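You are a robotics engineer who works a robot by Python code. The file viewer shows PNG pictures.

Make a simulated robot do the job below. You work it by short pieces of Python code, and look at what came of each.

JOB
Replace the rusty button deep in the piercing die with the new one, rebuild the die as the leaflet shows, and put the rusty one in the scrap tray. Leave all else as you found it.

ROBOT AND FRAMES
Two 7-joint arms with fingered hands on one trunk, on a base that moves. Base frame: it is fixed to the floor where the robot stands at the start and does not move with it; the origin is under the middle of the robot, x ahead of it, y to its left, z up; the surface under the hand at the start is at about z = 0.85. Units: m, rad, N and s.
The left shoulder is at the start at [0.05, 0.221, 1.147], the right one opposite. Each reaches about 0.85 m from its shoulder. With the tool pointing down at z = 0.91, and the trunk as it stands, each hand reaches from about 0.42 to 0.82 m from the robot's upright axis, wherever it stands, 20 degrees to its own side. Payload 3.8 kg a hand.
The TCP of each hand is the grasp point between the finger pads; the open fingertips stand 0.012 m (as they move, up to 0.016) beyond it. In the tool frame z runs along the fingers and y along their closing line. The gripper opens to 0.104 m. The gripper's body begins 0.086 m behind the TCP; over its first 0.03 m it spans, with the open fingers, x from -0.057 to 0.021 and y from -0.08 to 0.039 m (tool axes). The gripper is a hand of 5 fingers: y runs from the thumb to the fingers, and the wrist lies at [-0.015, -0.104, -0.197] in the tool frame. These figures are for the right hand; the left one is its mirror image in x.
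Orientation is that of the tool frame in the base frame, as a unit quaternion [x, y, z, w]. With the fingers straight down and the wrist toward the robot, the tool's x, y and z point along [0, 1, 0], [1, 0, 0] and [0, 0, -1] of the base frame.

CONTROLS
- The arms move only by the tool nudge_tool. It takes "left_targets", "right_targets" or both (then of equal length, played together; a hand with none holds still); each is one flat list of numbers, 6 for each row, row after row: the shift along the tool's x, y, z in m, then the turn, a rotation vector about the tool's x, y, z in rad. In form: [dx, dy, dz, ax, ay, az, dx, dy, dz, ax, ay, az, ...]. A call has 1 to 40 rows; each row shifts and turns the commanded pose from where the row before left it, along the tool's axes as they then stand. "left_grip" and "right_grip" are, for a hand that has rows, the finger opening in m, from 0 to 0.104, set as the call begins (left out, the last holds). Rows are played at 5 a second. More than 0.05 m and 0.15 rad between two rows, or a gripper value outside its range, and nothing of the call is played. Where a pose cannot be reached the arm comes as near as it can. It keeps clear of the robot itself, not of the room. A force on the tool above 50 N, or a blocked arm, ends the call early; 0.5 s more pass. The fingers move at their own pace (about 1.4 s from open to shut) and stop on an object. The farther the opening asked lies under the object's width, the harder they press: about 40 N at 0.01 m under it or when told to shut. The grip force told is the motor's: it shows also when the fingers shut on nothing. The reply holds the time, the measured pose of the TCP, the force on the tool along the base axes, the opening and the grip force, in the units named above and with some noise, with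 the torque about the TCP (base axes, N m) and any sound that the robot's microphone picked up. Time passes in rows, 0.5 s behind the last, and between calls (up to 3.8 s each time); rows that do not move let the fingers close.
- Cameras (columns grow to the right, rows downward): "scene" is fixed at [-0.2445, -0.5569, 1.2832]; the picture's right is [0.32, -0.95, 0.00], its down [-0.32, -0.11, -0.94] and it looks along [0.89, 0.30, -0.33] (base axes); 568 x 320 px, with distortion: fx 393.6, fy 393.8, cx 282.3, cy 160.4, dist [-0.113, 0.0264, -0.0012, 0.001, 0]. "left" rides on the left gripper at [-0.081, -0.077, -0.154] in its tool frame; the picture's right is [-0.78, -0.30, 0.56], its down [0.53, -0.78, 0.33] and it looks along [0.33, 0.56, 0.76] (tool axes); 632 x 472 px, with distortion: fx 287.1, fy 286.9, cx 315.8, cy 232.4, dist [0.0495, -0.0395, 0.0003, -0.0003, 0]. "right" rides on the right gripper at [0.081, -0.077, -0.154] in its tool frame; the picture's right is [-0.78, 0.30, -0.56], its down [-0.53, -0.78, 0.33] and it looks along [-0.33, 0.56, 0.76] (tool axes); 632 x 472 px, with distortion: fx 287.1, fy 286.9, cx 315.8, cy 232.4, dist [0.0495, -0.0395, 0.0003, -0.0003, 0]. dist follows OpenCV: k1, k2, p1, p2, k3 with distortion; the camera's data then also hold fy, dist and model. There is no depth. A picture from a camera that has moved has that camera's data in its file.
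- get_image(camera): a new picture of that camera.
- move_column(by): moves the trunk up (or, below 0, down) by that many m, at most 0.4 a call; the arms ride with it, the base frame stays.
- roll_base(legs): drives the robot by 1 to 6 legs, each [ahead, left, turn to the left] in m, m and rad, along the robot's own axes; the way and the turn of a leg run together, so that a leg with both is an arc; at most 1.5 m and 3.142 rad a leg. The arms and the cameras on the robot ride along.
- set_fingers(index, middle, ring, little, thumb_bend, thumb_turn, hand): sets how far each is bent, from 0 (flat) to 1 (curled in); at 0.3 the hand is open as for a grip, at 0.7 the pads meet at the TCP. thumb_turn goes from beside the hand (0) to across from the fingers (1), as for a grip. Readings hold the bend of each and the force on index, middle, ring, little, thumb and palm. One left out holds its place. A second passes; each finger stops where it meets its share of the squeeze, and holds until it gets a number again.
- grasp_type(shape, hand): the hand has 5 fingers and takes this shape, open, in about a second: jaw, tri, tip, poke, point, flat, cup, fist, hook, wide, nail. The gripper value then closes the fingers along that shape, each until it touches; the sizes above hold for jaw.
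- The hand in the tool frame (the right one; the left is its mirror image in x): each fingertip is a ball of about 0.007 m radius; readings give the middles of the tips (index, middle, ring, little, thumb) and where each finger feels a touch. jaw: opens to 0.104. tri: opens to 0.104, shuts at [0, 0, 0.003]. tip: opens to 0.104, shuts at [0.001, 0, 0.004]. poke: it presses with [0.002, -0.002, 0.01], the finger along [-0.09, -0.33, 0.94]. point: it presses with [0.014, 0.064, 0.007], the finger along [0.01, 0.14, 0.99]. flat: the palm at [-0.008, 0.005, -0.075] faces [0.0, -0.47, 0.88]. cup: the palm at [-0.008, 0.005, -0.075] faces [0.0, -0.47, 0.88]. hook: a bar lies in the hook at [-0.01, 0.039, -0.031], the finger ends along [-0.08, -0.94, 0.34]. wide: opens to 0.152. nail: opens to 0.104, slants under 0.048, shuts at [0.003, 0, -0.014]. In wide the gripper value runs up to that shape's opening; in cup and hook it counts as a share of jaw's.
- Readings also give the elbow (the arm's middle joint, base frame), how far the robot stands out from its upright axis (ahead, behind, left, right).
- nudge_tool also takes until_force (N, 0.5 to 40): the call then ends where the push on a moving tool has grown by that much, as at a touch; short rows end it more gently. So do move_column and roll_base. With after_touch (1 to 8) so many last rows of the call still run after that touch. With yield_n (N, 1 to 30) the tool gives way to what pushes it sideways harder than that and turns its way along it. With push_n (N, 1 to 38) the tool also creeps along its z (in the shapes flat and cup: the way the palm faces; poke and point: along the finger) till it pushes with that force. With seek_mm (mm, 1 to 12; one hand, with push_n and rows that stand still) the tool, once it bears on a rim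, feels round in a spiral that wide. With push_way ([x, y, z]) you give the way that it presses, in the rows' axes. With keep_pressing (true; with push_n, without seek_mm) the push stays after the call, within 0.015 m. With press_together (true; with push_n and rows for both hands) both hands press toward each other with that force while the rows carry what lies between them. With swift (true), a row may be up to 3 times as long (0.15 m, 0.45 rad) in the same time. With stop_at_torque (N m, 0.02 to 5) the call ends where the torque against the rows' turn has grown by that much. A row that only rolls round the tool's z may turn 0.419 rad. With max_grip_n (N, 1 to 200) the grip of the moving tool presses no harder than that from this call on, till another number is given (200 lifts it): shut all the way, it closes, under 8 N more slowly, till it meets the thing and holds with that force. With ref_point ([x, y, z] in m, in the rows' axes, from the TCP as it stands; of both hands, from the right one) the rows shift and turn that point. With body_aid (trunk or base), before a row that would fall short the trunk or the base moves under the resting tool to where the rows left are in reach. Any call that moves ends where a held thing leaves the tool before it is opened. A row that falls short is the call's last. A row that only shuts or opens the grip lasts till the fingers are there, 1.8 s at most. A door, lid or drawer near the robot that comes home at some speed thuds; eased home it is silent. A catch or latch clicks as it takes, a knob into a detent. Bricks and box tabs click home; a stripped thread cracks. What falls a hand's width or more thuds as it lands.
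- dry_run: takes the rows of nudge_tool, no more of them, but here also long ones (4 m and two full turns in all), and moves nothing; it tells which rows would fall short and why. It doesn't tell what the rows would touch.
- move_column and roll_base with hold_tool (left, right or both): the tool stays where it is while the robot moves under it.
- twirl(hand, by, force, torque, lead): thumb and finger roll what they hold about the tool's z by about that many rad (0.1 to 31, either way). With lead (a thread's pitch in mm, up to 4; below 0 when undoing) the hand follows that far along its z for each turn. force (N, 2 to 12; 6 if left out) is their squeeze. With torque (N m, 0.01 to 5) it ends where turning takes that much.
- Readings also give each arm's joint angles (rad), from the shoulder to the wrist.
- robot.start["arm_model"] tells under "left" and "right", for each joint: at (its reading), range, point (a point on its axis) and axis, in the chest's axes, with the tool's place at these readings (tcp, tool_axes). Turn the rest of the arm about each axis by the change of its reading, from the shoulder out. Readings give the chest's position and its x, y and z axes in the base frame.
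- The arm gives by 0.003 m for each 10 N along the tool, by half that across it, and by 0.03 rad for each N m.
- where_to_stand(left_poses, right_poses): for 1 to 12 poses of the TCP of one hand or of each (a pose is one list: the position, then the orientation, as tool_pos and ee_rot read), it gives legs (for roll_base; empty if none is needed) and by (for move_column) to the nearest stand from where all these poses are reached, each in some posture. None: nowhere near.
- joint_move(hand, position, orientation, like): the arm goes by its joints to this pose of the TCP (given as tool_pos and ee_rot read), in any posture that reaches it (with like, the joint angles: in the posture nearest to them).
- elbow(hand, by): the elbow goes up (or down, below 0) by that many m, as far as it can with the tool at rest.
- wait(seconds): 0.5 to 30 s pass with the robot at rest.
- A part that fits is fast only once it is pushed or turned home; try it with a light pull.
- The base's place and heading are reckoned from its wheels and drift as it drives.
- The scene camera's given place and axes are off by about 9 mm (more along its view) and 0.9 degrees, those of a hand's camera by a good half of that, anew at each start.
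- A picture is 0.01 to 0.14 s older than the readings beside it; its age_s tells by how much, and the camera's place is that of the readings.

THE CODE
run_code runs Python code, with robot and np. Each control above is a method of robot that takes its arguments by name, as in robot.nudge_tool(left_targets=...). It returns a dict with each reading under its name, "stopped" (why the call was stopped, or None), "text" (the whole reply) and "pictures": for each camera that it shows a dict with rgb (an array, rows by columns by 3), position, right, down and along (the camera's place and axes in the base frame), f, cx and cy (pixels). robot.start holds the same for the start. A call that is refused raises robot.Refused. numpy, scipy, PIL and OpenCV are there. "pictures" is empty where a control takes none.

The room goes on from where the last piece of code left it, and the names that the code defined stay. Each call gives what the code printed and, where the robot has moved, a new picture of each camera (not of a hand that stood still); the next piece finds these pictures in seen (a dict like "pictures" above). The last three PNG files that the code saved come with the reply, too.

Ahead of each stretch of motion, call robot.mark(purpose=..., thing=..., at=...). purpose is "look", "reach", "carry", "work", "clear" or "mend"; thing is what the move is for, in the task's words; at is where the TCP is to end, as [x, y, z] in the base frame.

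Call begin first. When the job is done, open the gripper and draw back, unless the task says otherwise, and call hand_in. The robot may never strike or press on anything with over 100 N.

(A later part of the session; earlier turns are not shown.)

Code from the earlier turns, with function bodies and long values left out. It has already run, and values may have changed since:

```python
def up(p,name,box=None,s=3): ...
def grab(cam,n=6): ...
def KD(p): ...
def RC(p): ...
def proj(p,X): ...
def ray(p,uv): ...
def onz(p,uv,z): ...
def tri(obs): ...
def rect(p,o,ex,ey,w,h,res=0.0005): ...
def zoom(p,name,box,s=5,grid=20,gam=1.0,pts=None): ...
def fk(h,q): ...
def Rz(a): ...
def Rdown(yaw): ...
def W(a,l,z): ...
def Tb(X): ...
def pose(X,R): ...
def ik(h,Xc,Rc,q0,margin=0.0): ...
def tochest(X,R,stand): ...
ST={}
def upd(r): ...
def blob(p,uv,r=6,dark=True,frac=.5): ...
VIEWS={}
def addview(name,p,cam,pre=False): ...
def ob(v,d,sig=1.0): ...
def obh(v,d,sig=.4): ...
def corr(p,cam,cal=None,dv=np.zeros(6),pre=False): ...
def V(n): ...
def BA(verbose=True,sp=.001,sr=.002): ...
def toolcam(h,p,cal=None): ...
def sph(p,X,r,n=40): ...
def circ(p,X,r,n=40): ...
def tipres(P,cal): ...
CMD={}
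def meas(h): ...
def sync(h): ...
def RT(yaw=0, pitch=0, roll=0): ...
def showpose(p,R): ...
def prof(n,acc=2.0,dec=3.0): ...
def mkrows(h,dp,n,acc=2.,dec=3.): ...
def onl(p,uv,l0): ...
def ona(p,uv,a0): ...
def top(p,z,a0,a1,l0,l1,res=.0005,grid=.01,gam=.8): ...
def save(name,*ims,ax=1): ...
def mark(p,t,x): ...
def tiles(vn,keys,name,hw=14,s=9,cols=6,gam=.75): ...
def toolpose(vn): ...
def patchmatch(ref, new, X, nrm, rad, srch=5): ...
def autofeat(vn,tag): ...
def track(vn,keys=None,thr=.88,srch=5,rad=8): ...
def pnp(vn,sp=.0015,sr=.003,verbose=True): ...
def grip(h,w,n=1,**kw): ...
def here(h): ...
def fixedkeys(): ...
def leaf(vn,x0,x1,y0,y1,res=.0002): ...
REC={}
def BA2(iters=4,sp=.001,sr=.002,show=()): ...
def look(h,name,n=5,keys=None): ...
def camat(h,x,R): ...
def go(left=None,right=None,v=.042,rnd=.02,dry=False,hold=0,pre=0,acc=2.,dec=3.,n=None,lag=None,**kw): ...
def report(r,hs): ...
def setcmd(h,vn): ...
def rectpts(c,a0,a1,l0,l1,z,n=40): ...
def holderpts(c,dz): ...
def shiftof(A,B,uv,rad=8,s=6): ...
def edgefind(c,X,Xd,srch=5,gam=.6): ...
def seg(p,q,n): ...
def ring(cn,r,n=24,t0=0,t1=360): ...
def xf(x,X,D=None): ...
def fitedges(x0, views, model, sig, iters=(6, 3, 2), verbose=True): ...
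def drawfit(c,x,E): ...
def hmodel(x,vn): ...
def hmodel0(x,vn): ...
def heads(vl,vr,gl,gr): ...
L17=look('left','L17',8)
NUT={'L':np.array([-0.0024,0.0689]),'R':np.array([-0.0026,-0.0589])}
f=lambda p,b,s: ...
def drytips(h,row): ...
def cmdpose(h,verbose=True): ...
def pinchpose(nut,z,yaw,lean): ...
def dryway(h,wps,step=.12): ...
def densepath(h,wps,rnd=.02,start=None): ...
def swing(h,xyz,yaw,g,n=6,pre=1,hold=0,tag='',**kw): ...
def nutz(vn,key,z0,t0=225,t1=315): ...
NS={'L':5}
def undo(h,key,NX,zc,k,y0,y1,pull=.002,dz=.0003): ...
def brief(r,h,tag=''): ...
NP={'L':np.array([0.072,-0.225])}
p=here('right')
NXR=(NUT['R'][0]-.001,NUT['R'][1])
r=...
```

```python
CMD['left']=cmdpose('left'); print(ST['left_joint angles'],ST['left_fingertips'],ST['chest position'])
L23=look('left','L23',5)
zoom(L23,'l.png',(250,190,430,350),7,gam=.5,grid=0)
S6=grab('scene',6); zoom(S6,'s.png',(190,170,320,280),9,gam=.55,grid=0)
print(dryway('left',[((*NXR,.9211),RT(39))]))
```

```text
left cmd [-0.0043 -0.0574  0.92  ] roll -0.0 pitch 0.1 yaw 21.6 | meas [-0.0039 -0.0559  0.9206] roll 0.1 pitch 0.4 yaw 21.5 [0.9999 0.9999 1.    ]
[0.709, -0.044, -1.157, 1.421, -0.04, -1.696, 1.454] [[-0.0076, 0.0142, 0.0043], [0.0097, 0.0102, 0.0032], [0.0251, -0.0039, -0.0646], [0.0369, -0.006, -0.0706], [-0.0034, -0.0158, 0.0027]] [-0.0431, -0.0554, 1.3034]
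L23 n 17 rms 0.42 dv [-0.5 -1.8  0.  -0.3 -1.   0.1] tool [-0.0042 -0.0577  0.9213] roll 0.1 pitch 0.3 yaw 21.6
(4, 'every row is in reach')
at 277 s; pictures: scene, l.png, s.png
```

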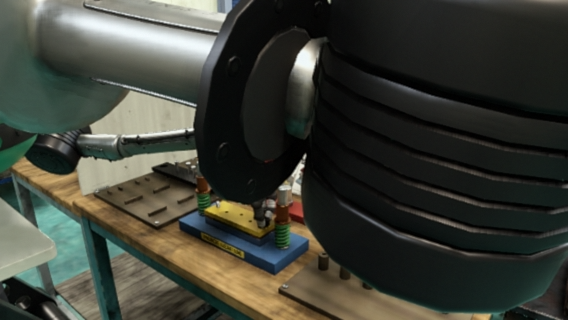

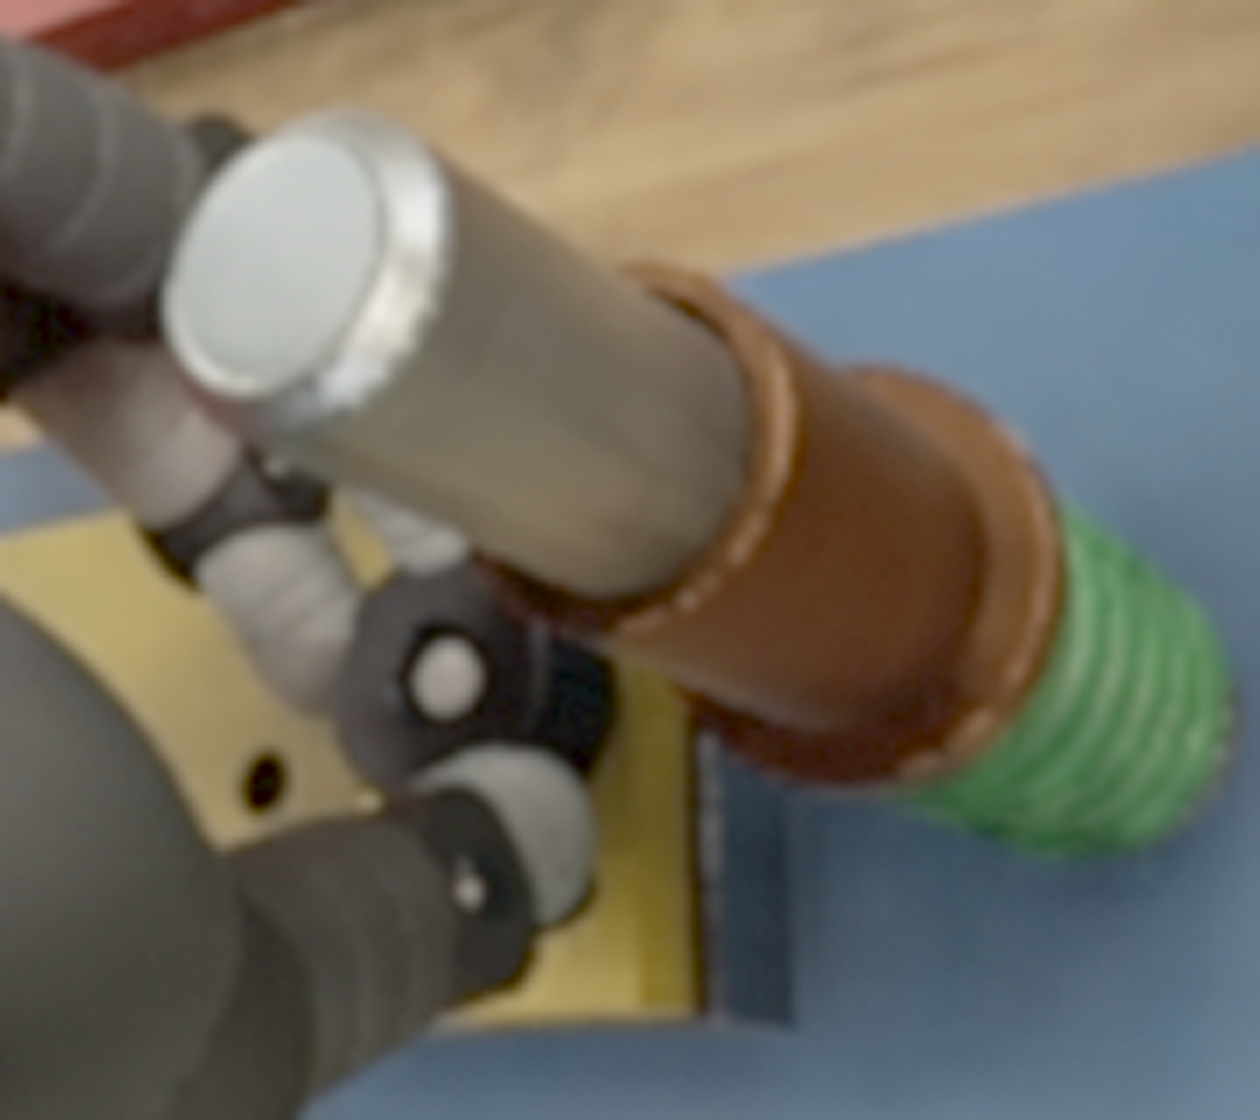

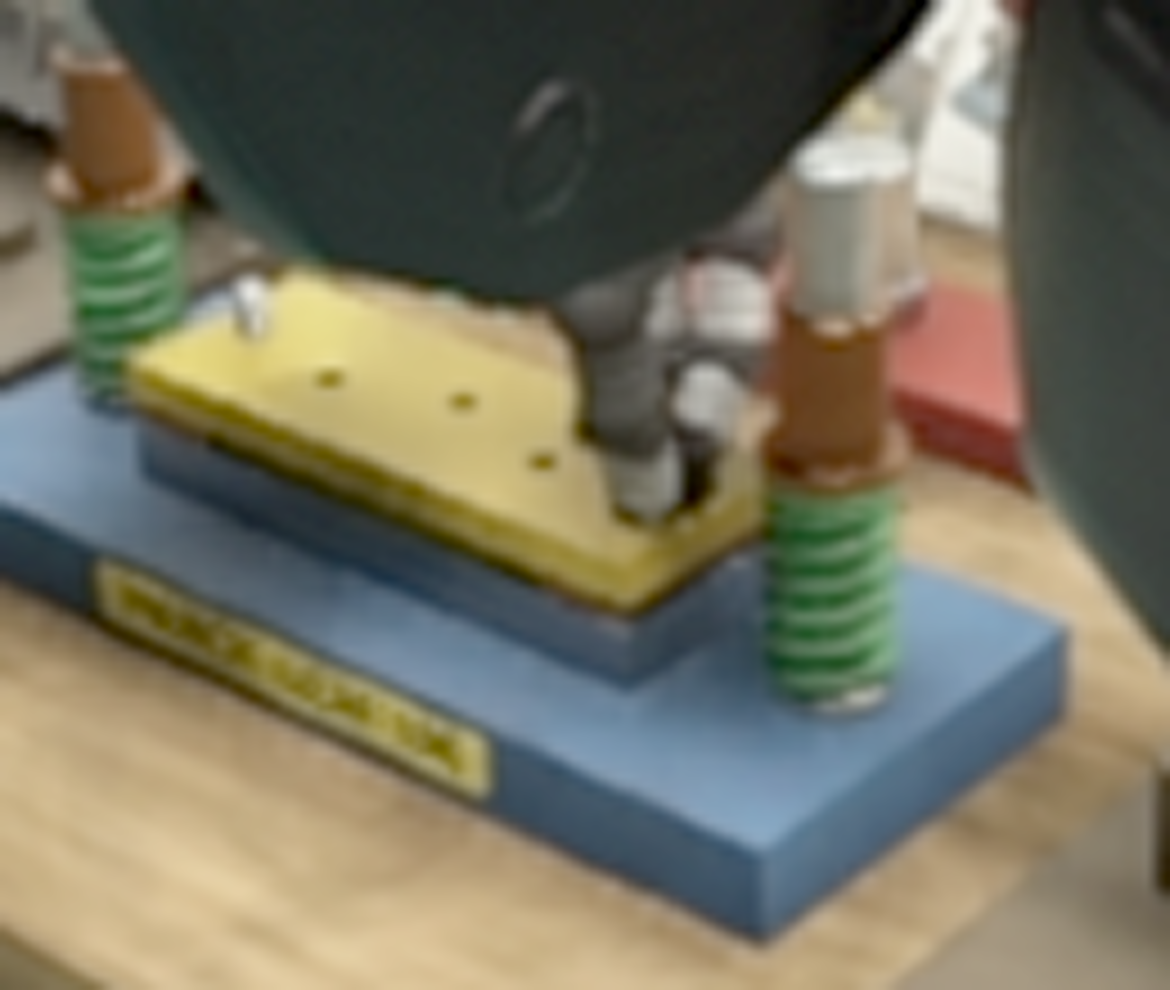

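```python
NXR=(-0.0034,-0.0586); zc=.9207
r=swing('left',(*NXR,zc),-37,0.032,n=4,tag='back')
r=grip('left',0.0,n=1,max_grip_n=14)
r=go(left=[((*NXR,zc+.0004),RT(38))],n=11,acc=1,dec=2,until_force=7); NS['R']=2; zc+=.0003
if not r['stopped']:
    for i in range(8):
        r=swing('left',(*NXR,zc),-37,0.032,n=5,tag=None)
        if r['stopped']: break
        zc+=.00026; NS['R']+=1
        r=swing('left',(*NXR,zc+.0003),38,0.0,n=5,tag='turn%d'%NS['R'],max_grip_n=14)
        if r['stopped']: break
```

```text
Traceback (most recent call last):
  File "code70", line 2, in <module>
    r=swing('left',(*NXR,zc),-37,0.032,n=4,tag='back')
  File "code57", line 11, in swing
    r=upd(robot.nudge_tool(**a,**kw)); CMD[h]=end
          ~~~~~~~~~~~~~~~~^^^^^^^^^^
Refused: row 3 steps farther than a row can; nothing moved
at 277 s; pictures: scene
```

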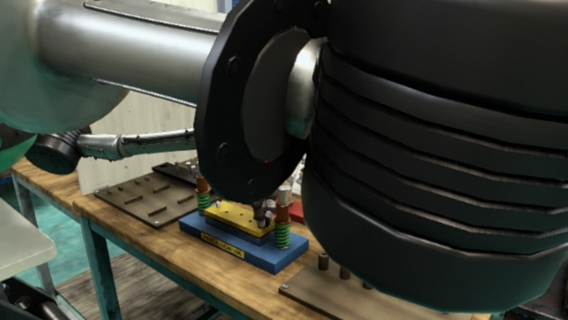

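```python
r=swing('left',(*NXR,zc),-37,0.032,n=5,tag='back')
r=grip('left',0.0,n=1,max_grip_n=14)
r=go(left=[((*NXR,zc+.0004),RT(38))],n=11,acc=1,dec=2,until_force=7); NS['R']=2; zc+=.0003
if not r['stopped']:
    for i in range(8):
        r=swing('left',(*NXR,zc),-37,0.032,n=5,tag=None)
        if r['stopped']: break
        zc+=.00026; NS['R']+=1
        r=swing('left',(*NXR,zc+.0003),38,0.0,n=5,tag='turn%d'%NS['R'],max_grip_n=14)
        if r['stopped']: break
```

```text
back t 279.2 stop None [-0.0028 -0.0583  0.9212] roll 0.2 pitch 0.1 yaw -37.2 F [-0.3  0.1  0. ] Tz -0.03 w 0.0345 ff [0.1, 0.1, 0.0, 0.1, 0.0, 0.0] 
t 280.5 stopped: None
   left_mean force : [ 0.22 -0.03  0.06]
   left_touch : [[-0.0073, 0.009, 0.004], [0.0063, 0.008, 0.0032], None, None, [-0.0015, -0.0123, 0.0036]]
  left [-0.0025 -0.0584  0.9211] roll -0.1 pitch -0.0 yaw -37.1 | meas-cmd mm [0.9 0.2 0.4] elbow [-0.23  0.31  1.11]
     F [ 0.8  0.2 -0.7] T [-0.01 -0.   -0.04] w 0.0184 g 9.0 ff [2.4, 1.3, 0.0, 0.0, 3.9, 0.1]
     tips [[-0.01, 0.0143, 0.0044], [0.0091, 0.0126, 0.0028], [0.0257, -0.0074, -0.0564], [0.0359, -0.0073, -0.0618], [0.0002, -0.0176, 0.0029]]
t 283.2 stopped: None
   left_touch : [[-0.0077, 0.0085, 0.0034], [0.0068, 0.0083, 0.0036], None, None, [0.0, -0.0125, 0.0027]]
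  left [-0.0038 -0.0583  0.9214] roll -0.1 pitch 0.2 yaw 38.0 | meas-cmd mm [-0.4  0.3  0.3] elbow [-0.23  0.19  1.12]
     F [-1.7  1.7  1.2] T [ 0.01  0.03 -0.03] w 0.0159 g 12.7 ff [6.5, 4.3, 0.1, 0.0, 10.7, 0.1]
turn3 t 287.9 stop None [-0.0043 -0.0585  0.9209] roll -0.2 pitch 0.4 yaw 37.9 F [-0.8 -1.  -0.1] Tz -0.01 w 0.0139 ff [7.7, 3.8, 0.1, 0.0, 9.5, 0.0] 
turn4 t 292.9 stop None [-0.0043 -0.0577  0.9219] roll -0.3 pitch -0.2 yaw 38.1 F [-3.6  1.1 -0.1] Tz -0.03 w 0.015 ff [5.7, 5.8, 0.0, 0.0, 13.1, 0.0] 
turn5 t 298.1 stop None [-0.0034 -0.0594  0.922 ] roll -0.1 pitch 0.2 yaw 38.1 F [-2.5  0.3  0.2] Tz -0.03 w 0.0153 ff [7.9, 6.9, 0.0, 0.1, 12.3, 0.1] 
turn6 t 302.9 stop None [-0.004  -0.0585  0.9216] roll -0.3 pitch 0.0 yaw 37.9 F [-1.4  1.7 -0.6] Tz -0.05 w 0.0155 ff [5.9, 3.7, 0.0, 0.0, 9.9, 0.0] 
turn7 t 307.9 stop None [-0.0049 -0.0591  0.9219] roll -0.1 pitch 0.3 yaw 37.9 F [-0.5 -0.6  0.2] Tz 0.00 w 0.0165 ff [5.1, 5.7, 0.0, 0.0, 9.2, 0.1] 
turn8 t 312.6 stop None [-0.0045 -0.0588  0.9225] roll -0.2 pitch -0.0 yaw 38.3 F [-1.6  1.2  0.7] Tz -0.02 w 0.016 ff [6.6, 6.3, 0.0, 0.0, 12.9, 0.0] 
turn9 t 317.6 stop None [-0.0043 -0.0594  0.9227] roll -0.3 pitch 0.0 yaw 38.0 F [-1.9 -0.2  0.1] Tz -0.03 w 0.016 ff [6.6, 5.1, 0.0, 0.0, 9.4, 0.1] 
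turn10 t 322.4 stop None [-0.004  -0.0579  0.9242] roll -0.1 pitch 0.3 yaw 38.0 F [-2.  -0.4 -0.5] Tz -0.03 w 0.0134 ff [6.1, 3.8, 0.1, 0.0, 11.3, 0.0]
at 322 s; pictures: scene, left
```

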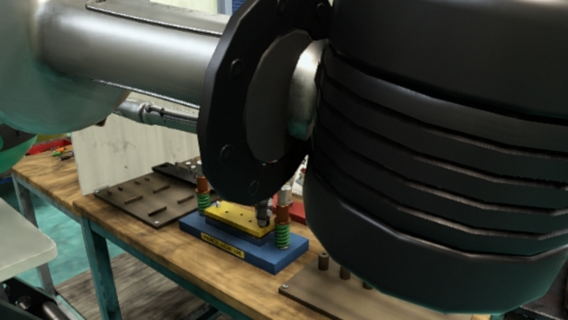

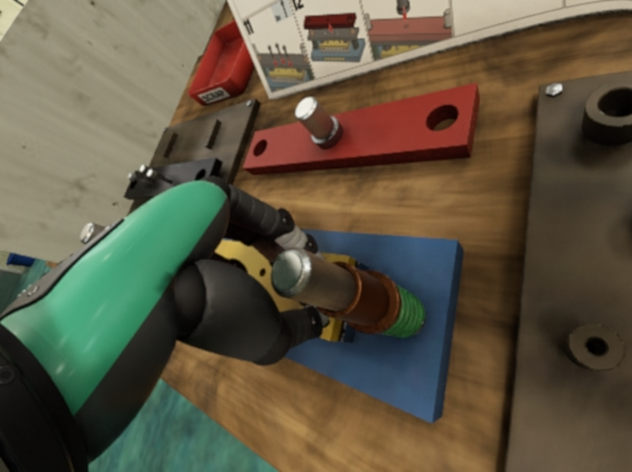

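```python
NXR=(-0.0037,-0.0585); s='on'
for i in range(12):
    r=swing('left',(*NXR,zc),-37,0.032,n=5,tag=None)
    if r['stopped']: s='stopped'; break
    if i in(0,5): look('right','Rn2_%d'%i,3); print('nut top',nutz('Rn2_%d'%i,'R',zc,45,135))
    zc+=.00026; NS['R']+=1
    r=swing('left',(*NXR,zc+.003),38,0.0,n=5,tag='turn%d'%NS['R'],max_grip_n=14,hold=2)
    if r['stopped']: s='stopped'; break
    if r['left_mean force'][2]>-1.2: s='light'; break
print(s,zc)
```

```text
Rn2_0 n 37 rms 0.30 dv [-0.1  0.6 -0.5  1.6 -1.1  0.5] tool [ 0.0018 -0.2893  1.0885] roll -0.1 pitch -0.1 yaw 35.0
nut top 0.9220365412646107
turn11 t 327.5 stop None [-0.0033 -0.0587  0.924 ] roll 0.0 pitch 0.3 yaw 37.9 F [-1.   0.2 -4.5] Tz -0.03 w 0.0152 ff [6.5, 7.4, 0.1, 0.0, 11.7, 0.0] 
turn12 t 333.0 stop None [-0.0047 -0.0599  0.9238] roll 0.2 pitch 0.0 yaw 38.0 F [-1.7 -0.  -6.2] Tz -0.05 w 0.0141 ff [6.9, 6.4, 0.0, 0.0, 12.8, 0.1] 
turn13 t 338.5 stop None [-0.0059 -0.0598  0.9256] roll -0.2 pitch 0.1 yaw 38.4 F [-1.6 -2.3 -4.5] Tz -0.02 w 0.0163 ff [5.6, 6.2, 0.0, 0.0, 12.2, 0.1] 
turn14 t 344.5 stop None [-0.0048 -0.0594  0.9256] roll 0.0 pitch -0.0 yaw 38.3 F [-2.3 -1.1 -6.4] Tz -0.01 w 0.0162 ff [5.9, 5.0, 0.0, 0.0, 12.4, 0.1] 
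turn15 t 349.6 stop None [-0.0049 -0.0594  0.9263] roll -0.3 pitch 0.0 yaw 38.0 F [-2.1  0.2 -5.3] Tz -0.01 w 0.0154 ff [8.0, 5.1, 0.0, 0.1, 13.3, 0.0] 
Rn2_5 n 37 rms 0.31 dv [-0.2  0.6 -0.4  1.7 -1.1  0.5] tool [ 0.0018 -0.2893  1.0885] roll -0.1 pitch -0.0 yaw 35.0
nut top 0.9234909639657659
turn16 t 354.7 stop None [-0.004  -0.0592  0.9263] roll -0.1 pitch -0.1 yaw 37.9 F [-0.1 -1.4 -4.9] Tz -0.04 w 0.0151 ff [7.8, 3.9, 0.0, 0.1, 11.6, 0.0] 
turn17 t 359.8 stop None [-0.005  -0.0583  0.9262] roll 0.1 pitch -0.1 yaw 38.1 F [-1.4  0.5 -5.5] Tz -0.08 w 0.0139 ff [7.5, 5.1, 0.0, 0.1, 12.6, 0.0] 
turn18 t 365.7 stop None [-0.0048 -0.0591  0.9259] roll -0.1 pitch 0.1 yaw 38.1 F [-2.2 -0.9 -3.8] Tz -0.05 w 0.0146 ff [7.3, 7.2, 0.0, 0.1, 13.2, 0.0] 
turn19 t 371.7 stop None [-0.0029 -0.0579  0.9252] roll 0.0 pitch 0.3 yaw 37.9 F [-1.7  0.3 -6.3] Tz -0.05 w 0.0148 ff [5.8, 5.1, 0.0, 0.0, 11.8, 0.0] 
turn20 t 377.9 stop None [-0.0048 -0.0586  0.9265] roll -0.3 pitch 0.0 yaw 38.1 F [-1.5 -0.4 -3.9] Tz -0.01 w 0.0154 ff [6.8, 6.0, 0.0, 0.1, 11.2, 0.0] 
turn21 t 383.4 stop None [-0.0053 -0.0592  0.9263] roll -0.2 pitch -0.3 yaw 37.9 F [-2.2  1.1 -4.9] Tz -0.02 w 0.0145 ff [6.6, 5.8, 0.0, 0.1, 13.2, 0.0] 
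turn22 t 388.7 stop None [-0.0047 -0.0581  0.9293] roll 0.0 pitch 0.4 yaw 37.9 F [-0.4 -0.3 -0.7] Tz 0.04 w 0.0159 ff [6.3, 4.3, 0.0, 0.1, 8.6, 0.0] 
light 0.9262000000000007
at 389 s; pictures: scene, left
```

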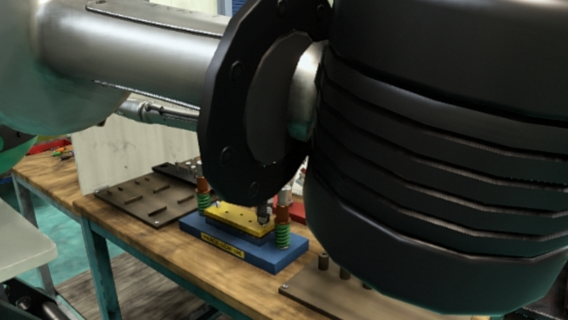

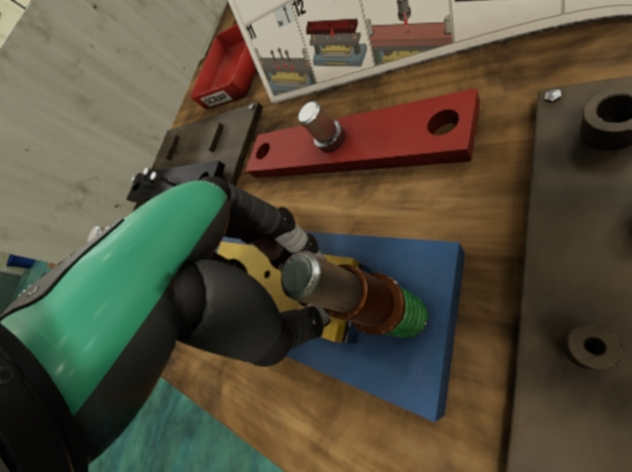

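```python
CMD['left']=cmdpose('left'); p=here('left'); NP['R']=np.array([0.036,0.272])
L24=look('left','L24',3); REC['nutR_free']=dict(vis=toolpose('L24'),cmd=CMD['left'],tips=ST['left_fingertips'])
mark('carry','right knurled nut',(*NP['R'],.877))
r=go(left=[((p[0],p[1],p[2]+.010),None)],n=2,acc=1,dec=1,until_force=6)
if not r['stopped'] and ST['left_width']>.01:
    r=go(left=[((p[0],p[1],.975),None),((0.0,0.01,1.035),RT(15)),((0.025,0.2,1.04),RT(0)),((*NP['R'],.98),RT(0)),((*NP['R'],.886),None)],v=.04,rnd=.025,acc=2)
    r=go(left=[((*NP['R'],.871),None)],v=.003,acc=1,dec=1,until_force=3)
L25=look('left','L25',4)
```

```text
left cmd [-0.0039 -0.0585  0.929 ] roll -0.0 pitch 0.1 yaw 38.0 | meas [-0.0047 -0.0581  0.9293] roll 0.0 pitch 0.4 yaw 37.9 [1.0005 1.     1.    ]
L24 n 11 rms 0.28 dv [ 0.5 -1.4 -0.2 -1.2 -0.8 -1.4] tool [-0.0029 -0.0589  0.93  ] roll -0.1 pitch 0.2 yaw 37.9
t 389.5 stopped: None
   left_touch : [[-0.0071, 0.0098, 0.0041], [0.0047, 0.0098, 0.0029], None, None, [-0.0004, -0.0111, 0.0035]]
  left [-0.0032 -0.0581  0.9385] roll 0.0 pitch 0.4 yaw 37.9 | meas-cmd mm [ 0.7  0.4 -0.5] elbow [-0.19  0.2   1.18]
     F [0.8 0.2 0.4] T [-0.01 -0.01  0.  ] w 0.0162 g 10.3 ff [7.1, 3.8, 0.0, 0.0, 8.6, 0.0]
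t 393.4 stopped: None
   left_touch : [[-0.005, 0.0108, 0.0032], [0.0057, 0.0097, 0.004], None, None, [0.0003, -0.0123, 0.0031]]
  left [0.0341 0.2717 0.8859] roll 0.0 pitch 0.2 yaw 0.1 | meas-cmd mm [-1.9 -0.3 -0.1] elbow [-0.3   0.49  1.21]
     F [-0.2  0.8 -0.3] T [-0.03 -0.01  0.02] w 0.0154 g 9.9 ff [7.9, 5.3, 0.0, 0.0, 8.4, 0.0]
t 395.3 stopped: stopped in row 7 (left hand): the force on the tool changed by as much as was asked; the commanded pose now lies on the row's line, as far along as the tool got
   left_touch : [[-0.0059, 0.0096, 0.0038], [0.005, 0.01, 0.0038], None, None, [0.001, -0.012, 0.0029]]
  left [0.0353 0.2724 0.8753] roll 0.0 pitch 0.2 yaw 0.1 | meas-cmd mm [-0.7  0.4  4.3] elbow [-0.29  0.49  1.21]
     F [0.8 0.9 1.7] T [-0.02 -0.02 -0.01] w 0.0148 g 11.7 ff [9.0, 6.1, 0.1, 0.0, 10.7, 0.0]
L25 n 3 rms 0.64 dv [ 0.2 -0.3 -1.2 -3.5  0.2 -1.9] tool [0.035  0.2711 0.8775] roll 0.1 pitch -0.0 yaw 0.4
at 395 s; pictures: scene, left
```

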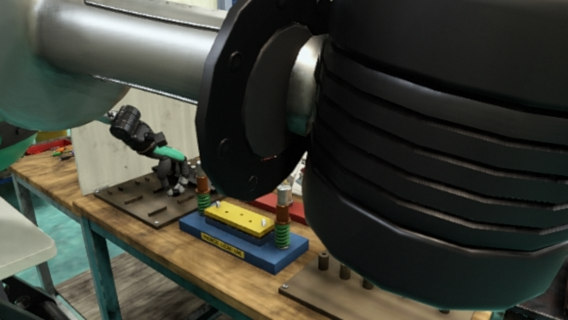

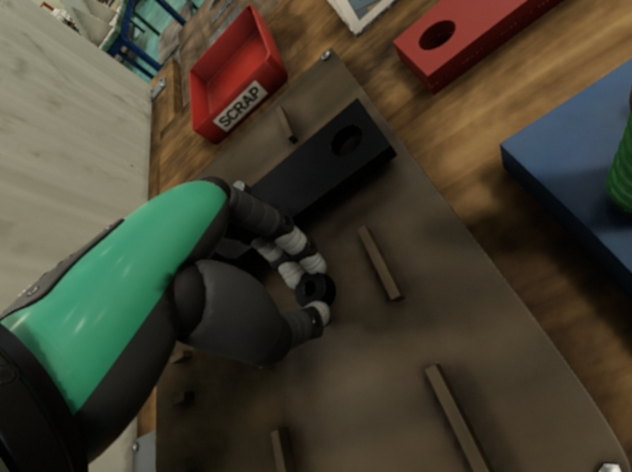

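```python
REC['nutR_drop']=dict(vis=toolpose('L25'),meas=meas('left'))
CMD['left']=cmdpose('left'); p=here('left')
mark('clear','right knurled nut',(p[0],p[1],.95))
r=go(left=[((p[0],p[1],.95),None)],pre=1,left_grip=0.034,v=.03,dec=1)
SC=np.array([-0.0024,0.0048])
mark('reach','stripper plate',(*SC,.94))
r=go(left=[((0.025,0.22,1.04),None),((SC[0],0.03,1.04),RT(0)),((SC[0]-.0007,SC[1],.99),None),((SC[0]-.0007,SC[1],.935),None)],rnd=.025,left_grip=0.075,acc=1.5)
L26=look('left','L26',6); R24=look('right','R24',6)
```

```text
left cmd [0.0359 0.2718 0.876 ] roll 0.0 pitch 0.0 yaw -0.0 | meas [0.0353 0.2724 0.8753] roll 0.0 pitch 0.2 yaw 0.1 [1.     1.0002 1.    ]
t 397.6 stopped: None
  left [0.0358 0.2712 0.9497] roll 0.0 pitch 0.2 yaw 0.1 | meas-cmd mm [-0.2 -0.6 -0.3] elbow [-0.3   0.5   1.24]
     F [-0.4  0.8 -0.2] T [-0.01  0.01 -0.03] w 0.0352 g 0.1 ff [0.0, 0.0, 0.1, 0.1, 0.1, 0.0]
t 400.4 stopped: None
  left [-0.0026  0.0047  0.934 ] roll 0.0 pitch -0.0 yaw 0.1 | meas-cmd mm [ 0.5 -0.1 -1. ] elbow [-0.19  0.33  1.19]
     F [-0.2  0.2 -0.7] T [ 0.    0.   -0.01] w 0.0746 g 0.0 ff [0.0, 0.0, 0.0, 0.1, 0.1, 0.1]
L26 n 19 rms 0.11 dv [ 0.2  0.3 -0.1 -0.5  0.4 -1.3] tool [-0.0026  0.0043  0.9359] roll -0.0 pitch 0.0 yaw 0.2
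R24 n 38 rms 0.31 dv [ 0.1  0.5 -0.5  1.5 -1.6  0.7] tool [ 0.0019 -0.2893  1.0886] roll -0.1 pitch -0.1 yaw 35.0
at 400 s; pictures: scene, left
```

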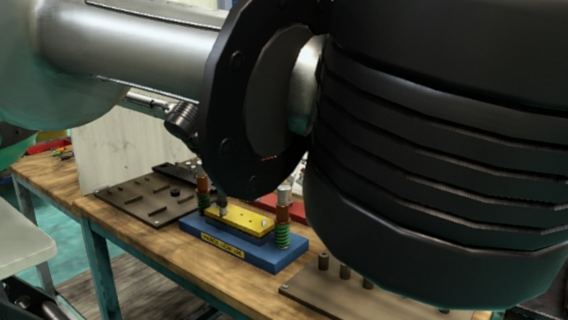

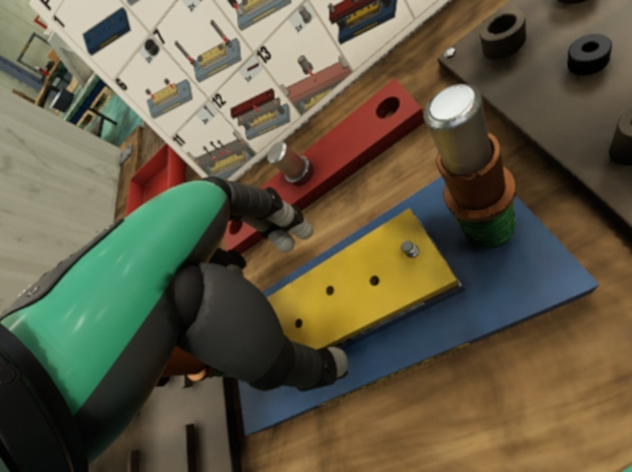

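```python
def smodel(x,vn):
    w,L,t=x[6:9]
    if vn[0]=='L': return [seg((w,-.072,0),(w,.02,0),16),seg((-w+.003,-L,0),(w-.003,-L,0),10),seg((-w,-.07,0),(-w,.0,0),12)]+[ring((a,l,0),.0029,10) for a,l in((-.005,-.0333),(.005,0))]
    return [seg((w,-.04,0),(w,.02,0),8),seg((-w,-.07,0),(-w,.07,0),16),seg((-w+.003,-L,0),(0,-L,0),5)]
SX=fitedges([*SC,.9055,0,0,0,.029,.077,.008],{n:V(n) for n in('L26','R24')},smodel,[.003,.003,.002,.001,.001,.02,.002,.002,.003],iters=(3,2))
w,L=SX[6:8]
def lay(c,zs): return np.vstack([rectpts(c,SX[0]-w,SX[0]+w,SX[1]-L,SX[1]+L,z,12) for z in zs])
S7=grab('scene',10); VIEWS['S7']=dict(p=S7,cam='scene',pre=False,obs={})
zoom(L26,'l.png',(330,195,480,350),8,gam=.6,grid=0,pts=lay(V('L26'),[SX[2],SX[2]-.008]))
zoom(S7,'s.png',(195,195,285,255),14,gam=.6,grid=0,pts=lay(V('S7'),[SX[2],SX[2]-.008,SX[2]-.012]))
zoom(L17,'l2.png',(480,110,550,175),14,gam=.5,grid=0,pts=lay(V('L17'),[SX[2],SX[2]-.008,SX[2]-.012]))
```

```text
fit pos [-0.0031  0.0046  0.9068] rot deg [-0.01  0.   -0.09] extra [0.0279 0.0769 0.008 ] | n 84 med 0.13 out 0 sd [0.2 0.2 0.5 1.1 1.  1.9 0.1 0.2 3. ]
at 400 s; pictures: l.png, s.png, l2.png
```

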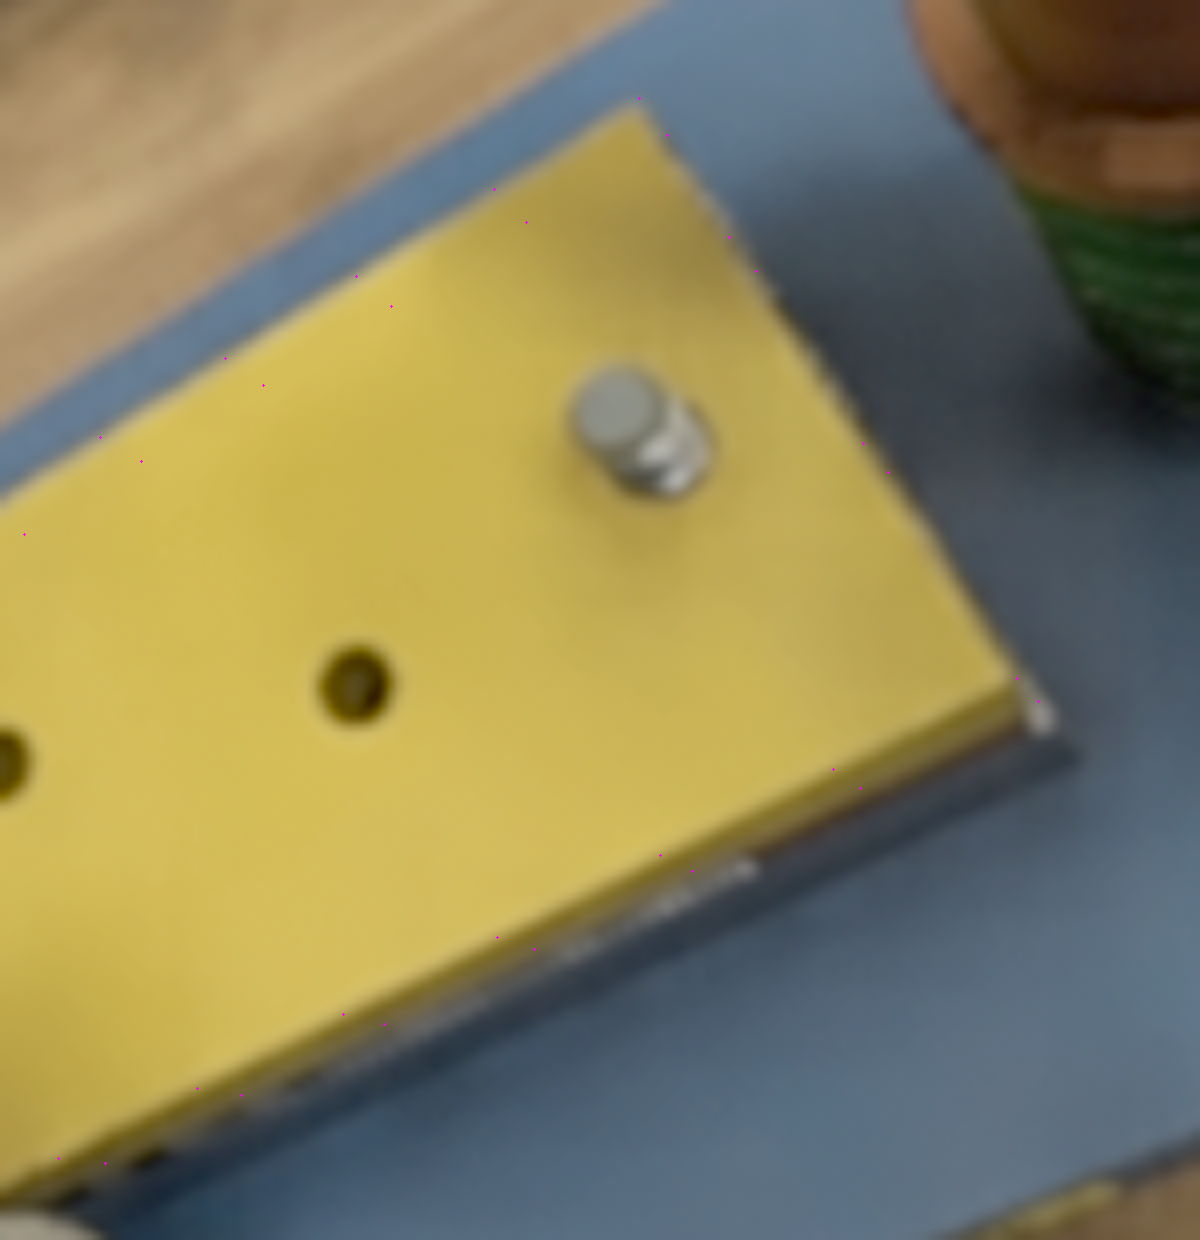

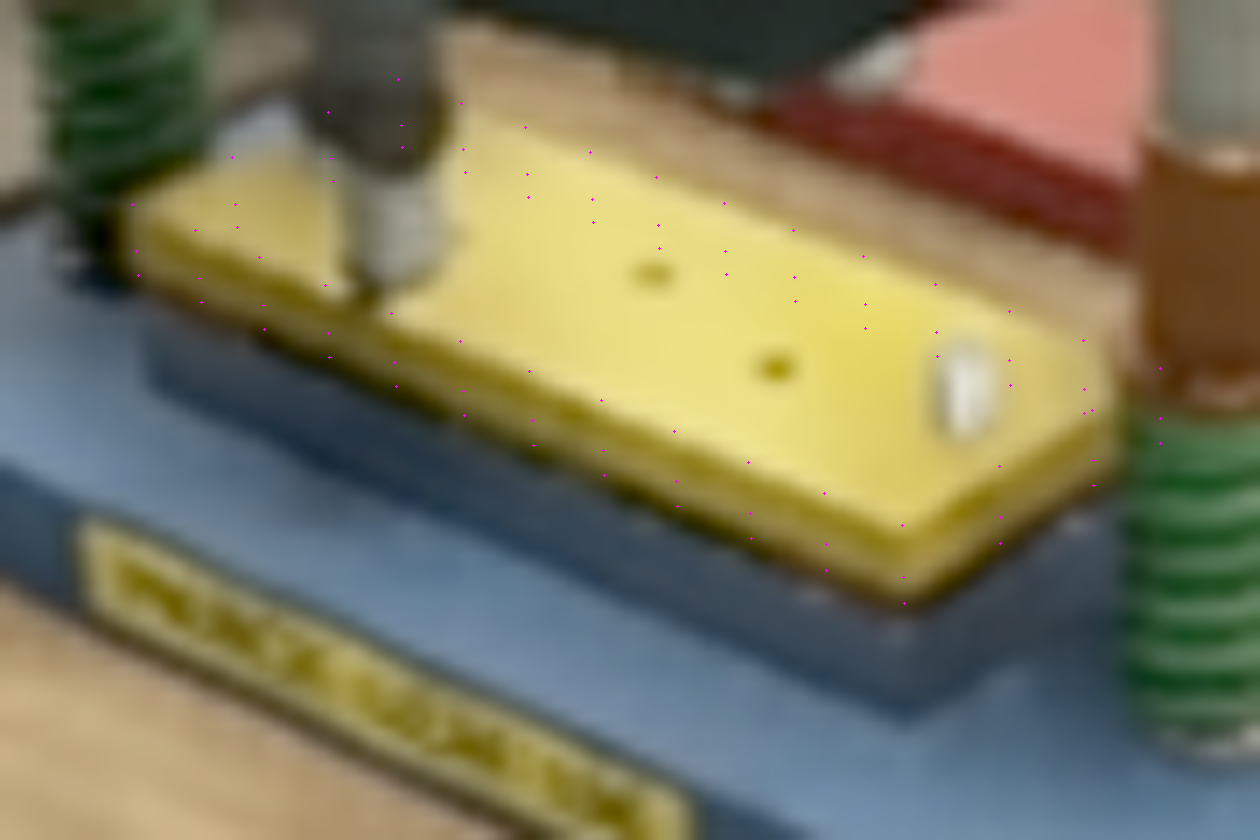

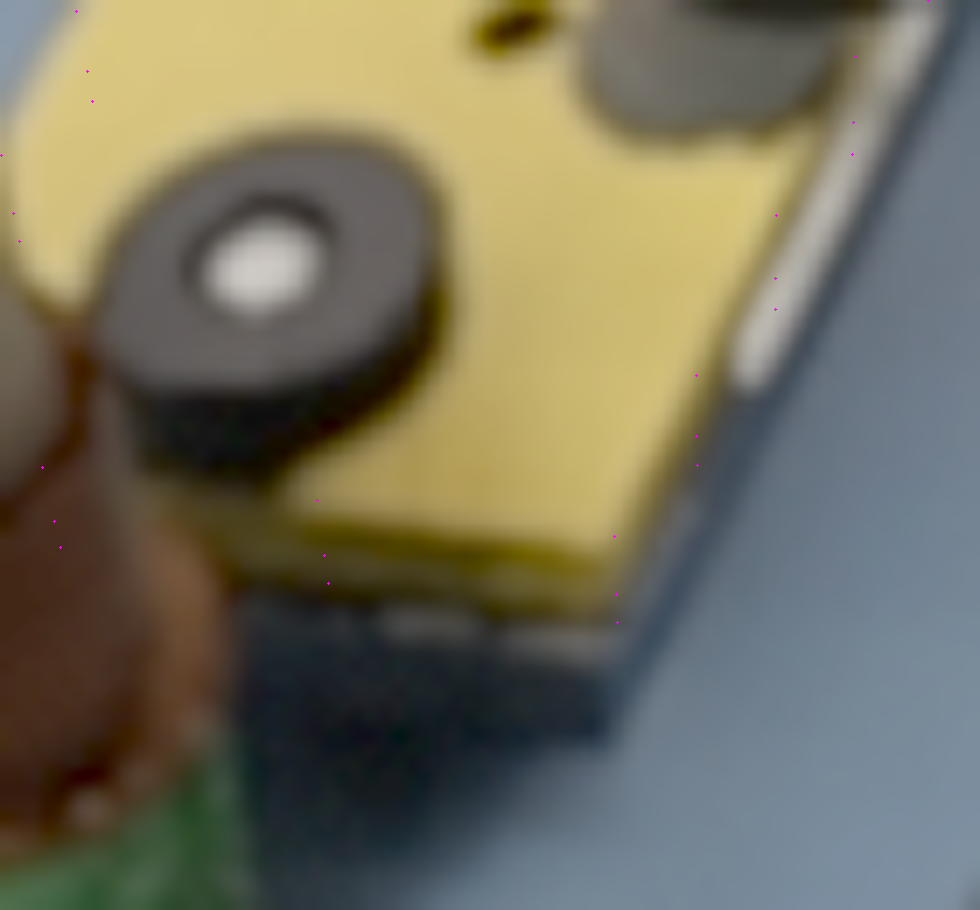

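```python
p=here('left'); vis=Tb(toolpose('L26')[0]); off=p-vis; print(off)
mark('reach','stripper plate',(*SC,.904))
tg=np.array([-0.0025,0.0051,.9038])+off*np.array([1,1,.7])
r=go(left=[(tg,RT(0))],v=.012,left_grip=0.068,hold=1)
L27=look('left','L27',4)
```

```text
[-0.0005  0.0005 -0.0009]
t 401.6 stopped: None
  left [-0.0042  0.0043  0.902 ] roll 0.0 pitch -0.0 yaw 0.1 | meas-cmd mm [-1.2 -1.3 -1.2] elbow [-0.19  0.33  1.17]
     F [-0.7 -0.2 -1.3] T [-0.01 -0.03  0.02] w 0.0675 g 0.1 ff [0.0, 0.1, 0.2, 0.1, 0.0, 0.0]
L27 n 13 rms 0.22 dv [ 0.5  0.1 -0.2 -0.3 -0.1 -0.5] tool [-0.0032  0.0043  0.9043] roll 0.0 pitch 0.1 yaw 0.2
at 402 s; pictures: scene, left
```

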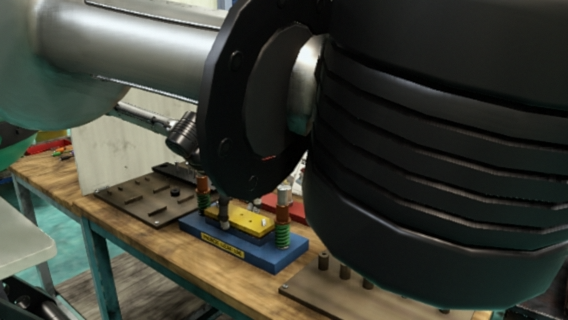

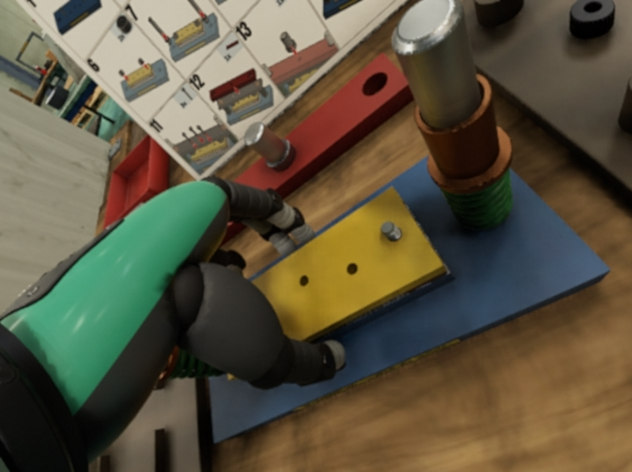

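```python
mark('carry','stripper plate',(-0.051,0.273,.877))
r=grip('left',0.0,n=3,max_grip_n=30)
L28=look('left','L28',4); REC['strip_pick']=dict(vis=toolpose('L28'),cmd=CMD['left'],meas=meas('left'))
p=here('left')
r=go(left=[((p[0],p[1],p[2]+.03),None)],v=.004,acc=1,dec=1,until_force=14,hold=2)
L29=look('left','L29',6); R25=look('right','R25',6)
ssg=[.003,.003,.005,.05,.05,.03,1e-6,1e-6,1e-6]
x=fitedges(SX+np.r_[0,0,.029,np.zeros(6)],{n:V(n) for n in('L29','R25')},smodel,ssg); REC['strip_up']=dict(vis=toolpose('L29'),x=x)
zoom(R25,'r.png',(40,10,190,190),6,gam=.6,grid=0,pts=drawfit(V('R25'),x,smodel(x,'R')))
```

```text
t 403.5 stopped: None
   left_mean force : [-0.24  0.26  0.08]
   left_touch : [[-0.0095, 0.028, 0.004], [0.0083, 0.0284, 0.0042], None, None, [0.0008, -0.0284, 0.0032]]
  left [-0.0035  0.0058  0.9035] roll 0.0 pitch -0.0 yaw 0.2 | meas-cmd mm [-0.4  0.2  0.3] elbow [-0.19  0.33  1.17]
     F [-1.6  1.3  0.1] T [-0.    0.04  0.01] w 0.043 g 30.1 ff [14.3, 14.0, 0.0, 0.0, 29.8, 0.1]
     tips [[-0.0092, 0.0324, 0.0045], [0.0083, 0.0323, 0.0043], [0.0244, -0.007, -0.0636], [0.0358, -0.0083, -0.0685], [0.0006, -0.0327, 0.0028]]
L28 n 13 rms 0.25 dv [ 0.6  0.3 -0.1  0.3 -0.6 -0.8] tool [-0.0036  0.0049  0.9044] roll 0.0 pitch 0.1 yaw 0.3
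t 405.9 stopped: None
   left_mean force : [-0.27 -0.32 -6.37]
   left_touch : [[-0.0093, 0.0276, 0.0037], [0.0081, 0.028, 0.0039], None, None, [0.0003, -0.0286, 0.0027]]
  left [-0.0032  0.0051  0.9322] roll 0.2 pitch -0.0 yaw 0.2 | meas-cmd mm [-0.2 -0.6 -1. ] elbow [-0.19  0.34  1.19]
     F [-0.1  0.4 -6.6] T [0.   0.02 0.04] w 0.0427 g 30.3 ff [14.7, 14.3, 0.0, 0.0, 29.1, 0.1]
L29 n 18 rms 0.16 dv [-0.5  0.2 -0.4  1.9 -0.6  0.6] tool [-0.002   0.0046  0.9338] roll 0.0 pitch 0.1 yaw 0.2
R25 n 38 rms 0.30 dv [ 0.6  0.4  0.4 -0.4 -1.1  0.2] tool [ 0.0024 -0.2894  1.0884] roll -0.1 pitch -0.1 yaw 35.0
fit pos [-0.0014  0.0041  0.9344] rot deg [ 0.16 -0.31 -0.41] extra [0.0279 0.0769 0.008 ] | n 79 med 0.19 out 0 sd [0.2 0.1 0.4 5.1 5.9 2.8 0.  0.  0. ]
at 406 s; pictures: scene, left, r.png
```

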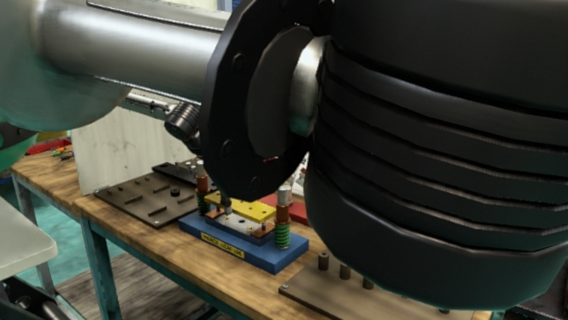

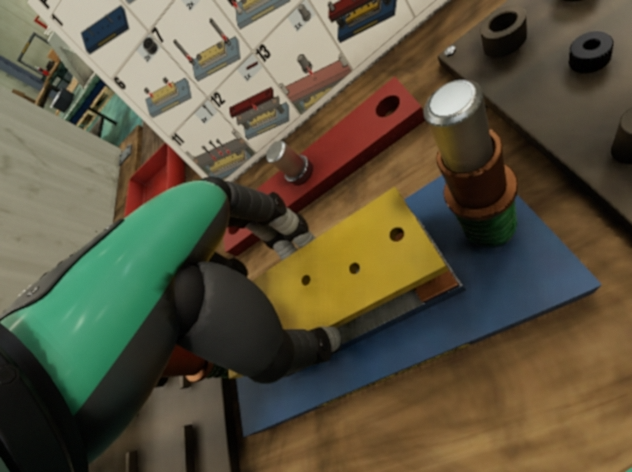

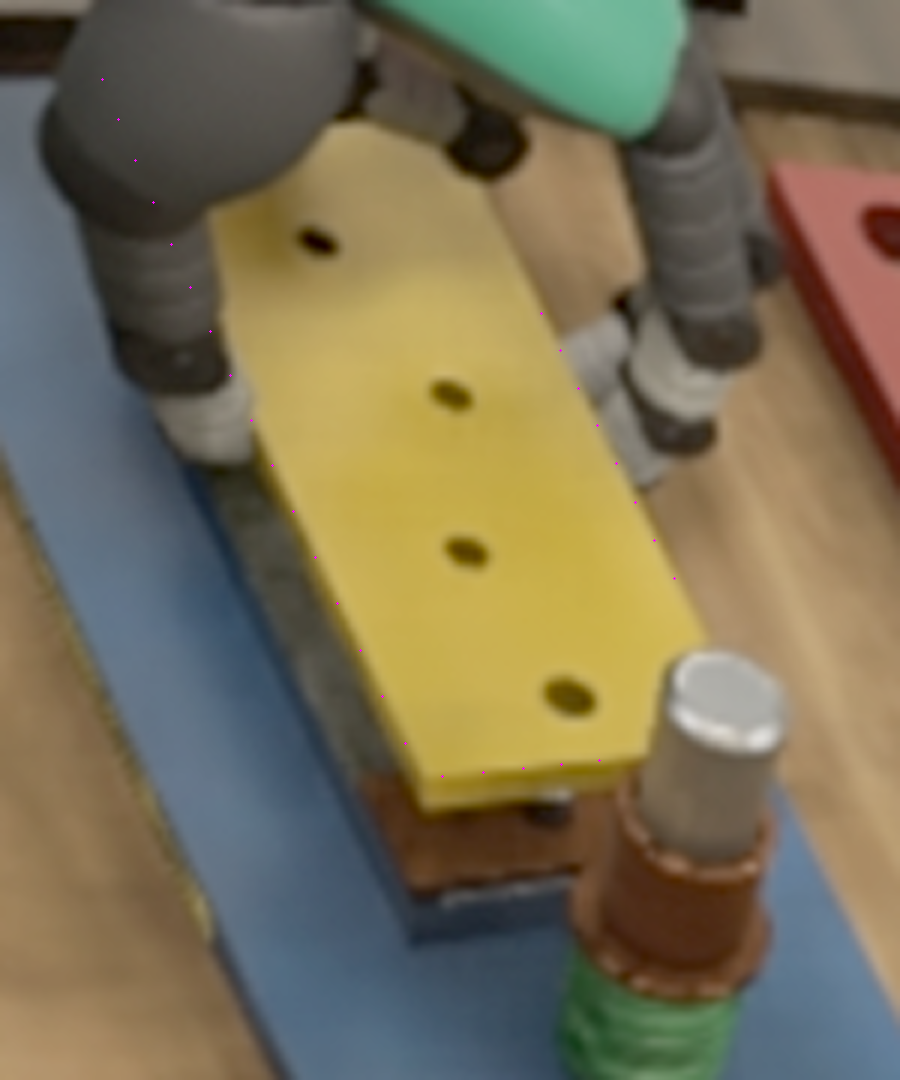

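```python
p=here('left'); SP=np.array([-0.0515,0.2725])
r=go(left=[((p[0],p[1],1.035),None),((-0.04,0.21,1.035),None),((*SP,.98),RT(0)),((*SP,.888),None)],v=.036,rnd=.028,acc=2.5)
r=go(left=[((*SP,.872),None)],v=.003,acc=1,dec=1,until_force=5.5)
L30=look('left','L30',4); R26=look('right','R26',10)
zoom(R26,'r.png',(40,20,190,190),8,gam=.7,grid=10)
S8=grab('scene',10); zoom(S8,'s.png',(195,195,285,255),14,gam=.7,grid=0)
```

```text
t 409.8 stopped: None
   left_touch : [[-0.0088, 0.028, 0.0038], [0.0093, 0.0285, 0.0036], None, None, [0.0015, -0.0286, 0.0027]]
  left [-0.0528  0.273   0.8886] roll 0.0 pitch -0.0 yaw 0.1 | meas-cmd mm [-1.3  0.5  0.6] elbow [-0.34  0.52  1.23]
     F [-0.4 -0.1 -6.6] T [ 0.03 -0.02  0.02] w 0.0426 g 29.8 ff [14.3, 15.6, 0.0, 0.0, 29.8, 0.0]
t 411.5 stopped: stopped in row 6 (left hand): the force on the tool changed by as much as was asked; the commanded pose now lies on the row's line, as far along as the tool got
   left_touch : [[-0.009, 0.0274, 0.0045], [0.0093, 0.0278, 0.0039], None, None, [-0.0006, -0.0277, 0.0026]]
  left [-0.0498  0.2724  0.8815] roll 0.0 pitch -0.0 yaw 0.2 | meas-cmd mm [ 1.7 -0.1  9.5] elbow [-0.34  0.51  1.22]
     F [ 0.4  0.8 -4.5] T [-0.02 -0.02  0.01] w 0.0419 g 30.0 ff [15.3, 14.7, 0.1, 0.0, 29.8, 0.0]
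Traceback (most recent call last):
  File "code24", line 46, in look
    p=grab(h,n); addview(name,p,h); VIEWS[name]['meas']=meas(h); VIEWS[name]['cmd']=CMD[h]; VIEWS[name]['tips']=np.array(ST[h+'_fingertips']); track(name,keys or fixedkeys()); pnp(name); return p
                                                                                                                                                                                ~~~^^^^^^
  File "code17", line 55, in pnp
    s=least_squares(f,np.zeros(6),x_scale=.001,loss='soft_l1'); v['dv']=s.x; e=proj(V(vn),X)-uv
  File "code17", line 54, in <lambda>
    f=lambda d:np.r_[((proj(corr(v['p'],v['cam'],None,d),X)-uv)/sg[:,None]).ravel(),d/np.array([sp]*3+[sr]*3)]
                       ~~~~^^^^^^^^^^^^^^^^^^^^^^^^^^^^^^^^
  File "code2", line 18, in proj
    c=(X-p['position'])@RC(p).T
       ~^~~~~~~~~~~~~~
ValueError: operands could not be broadcast together with shapes (1,0) (3,)
at 412 s; pictures: scene, left
```

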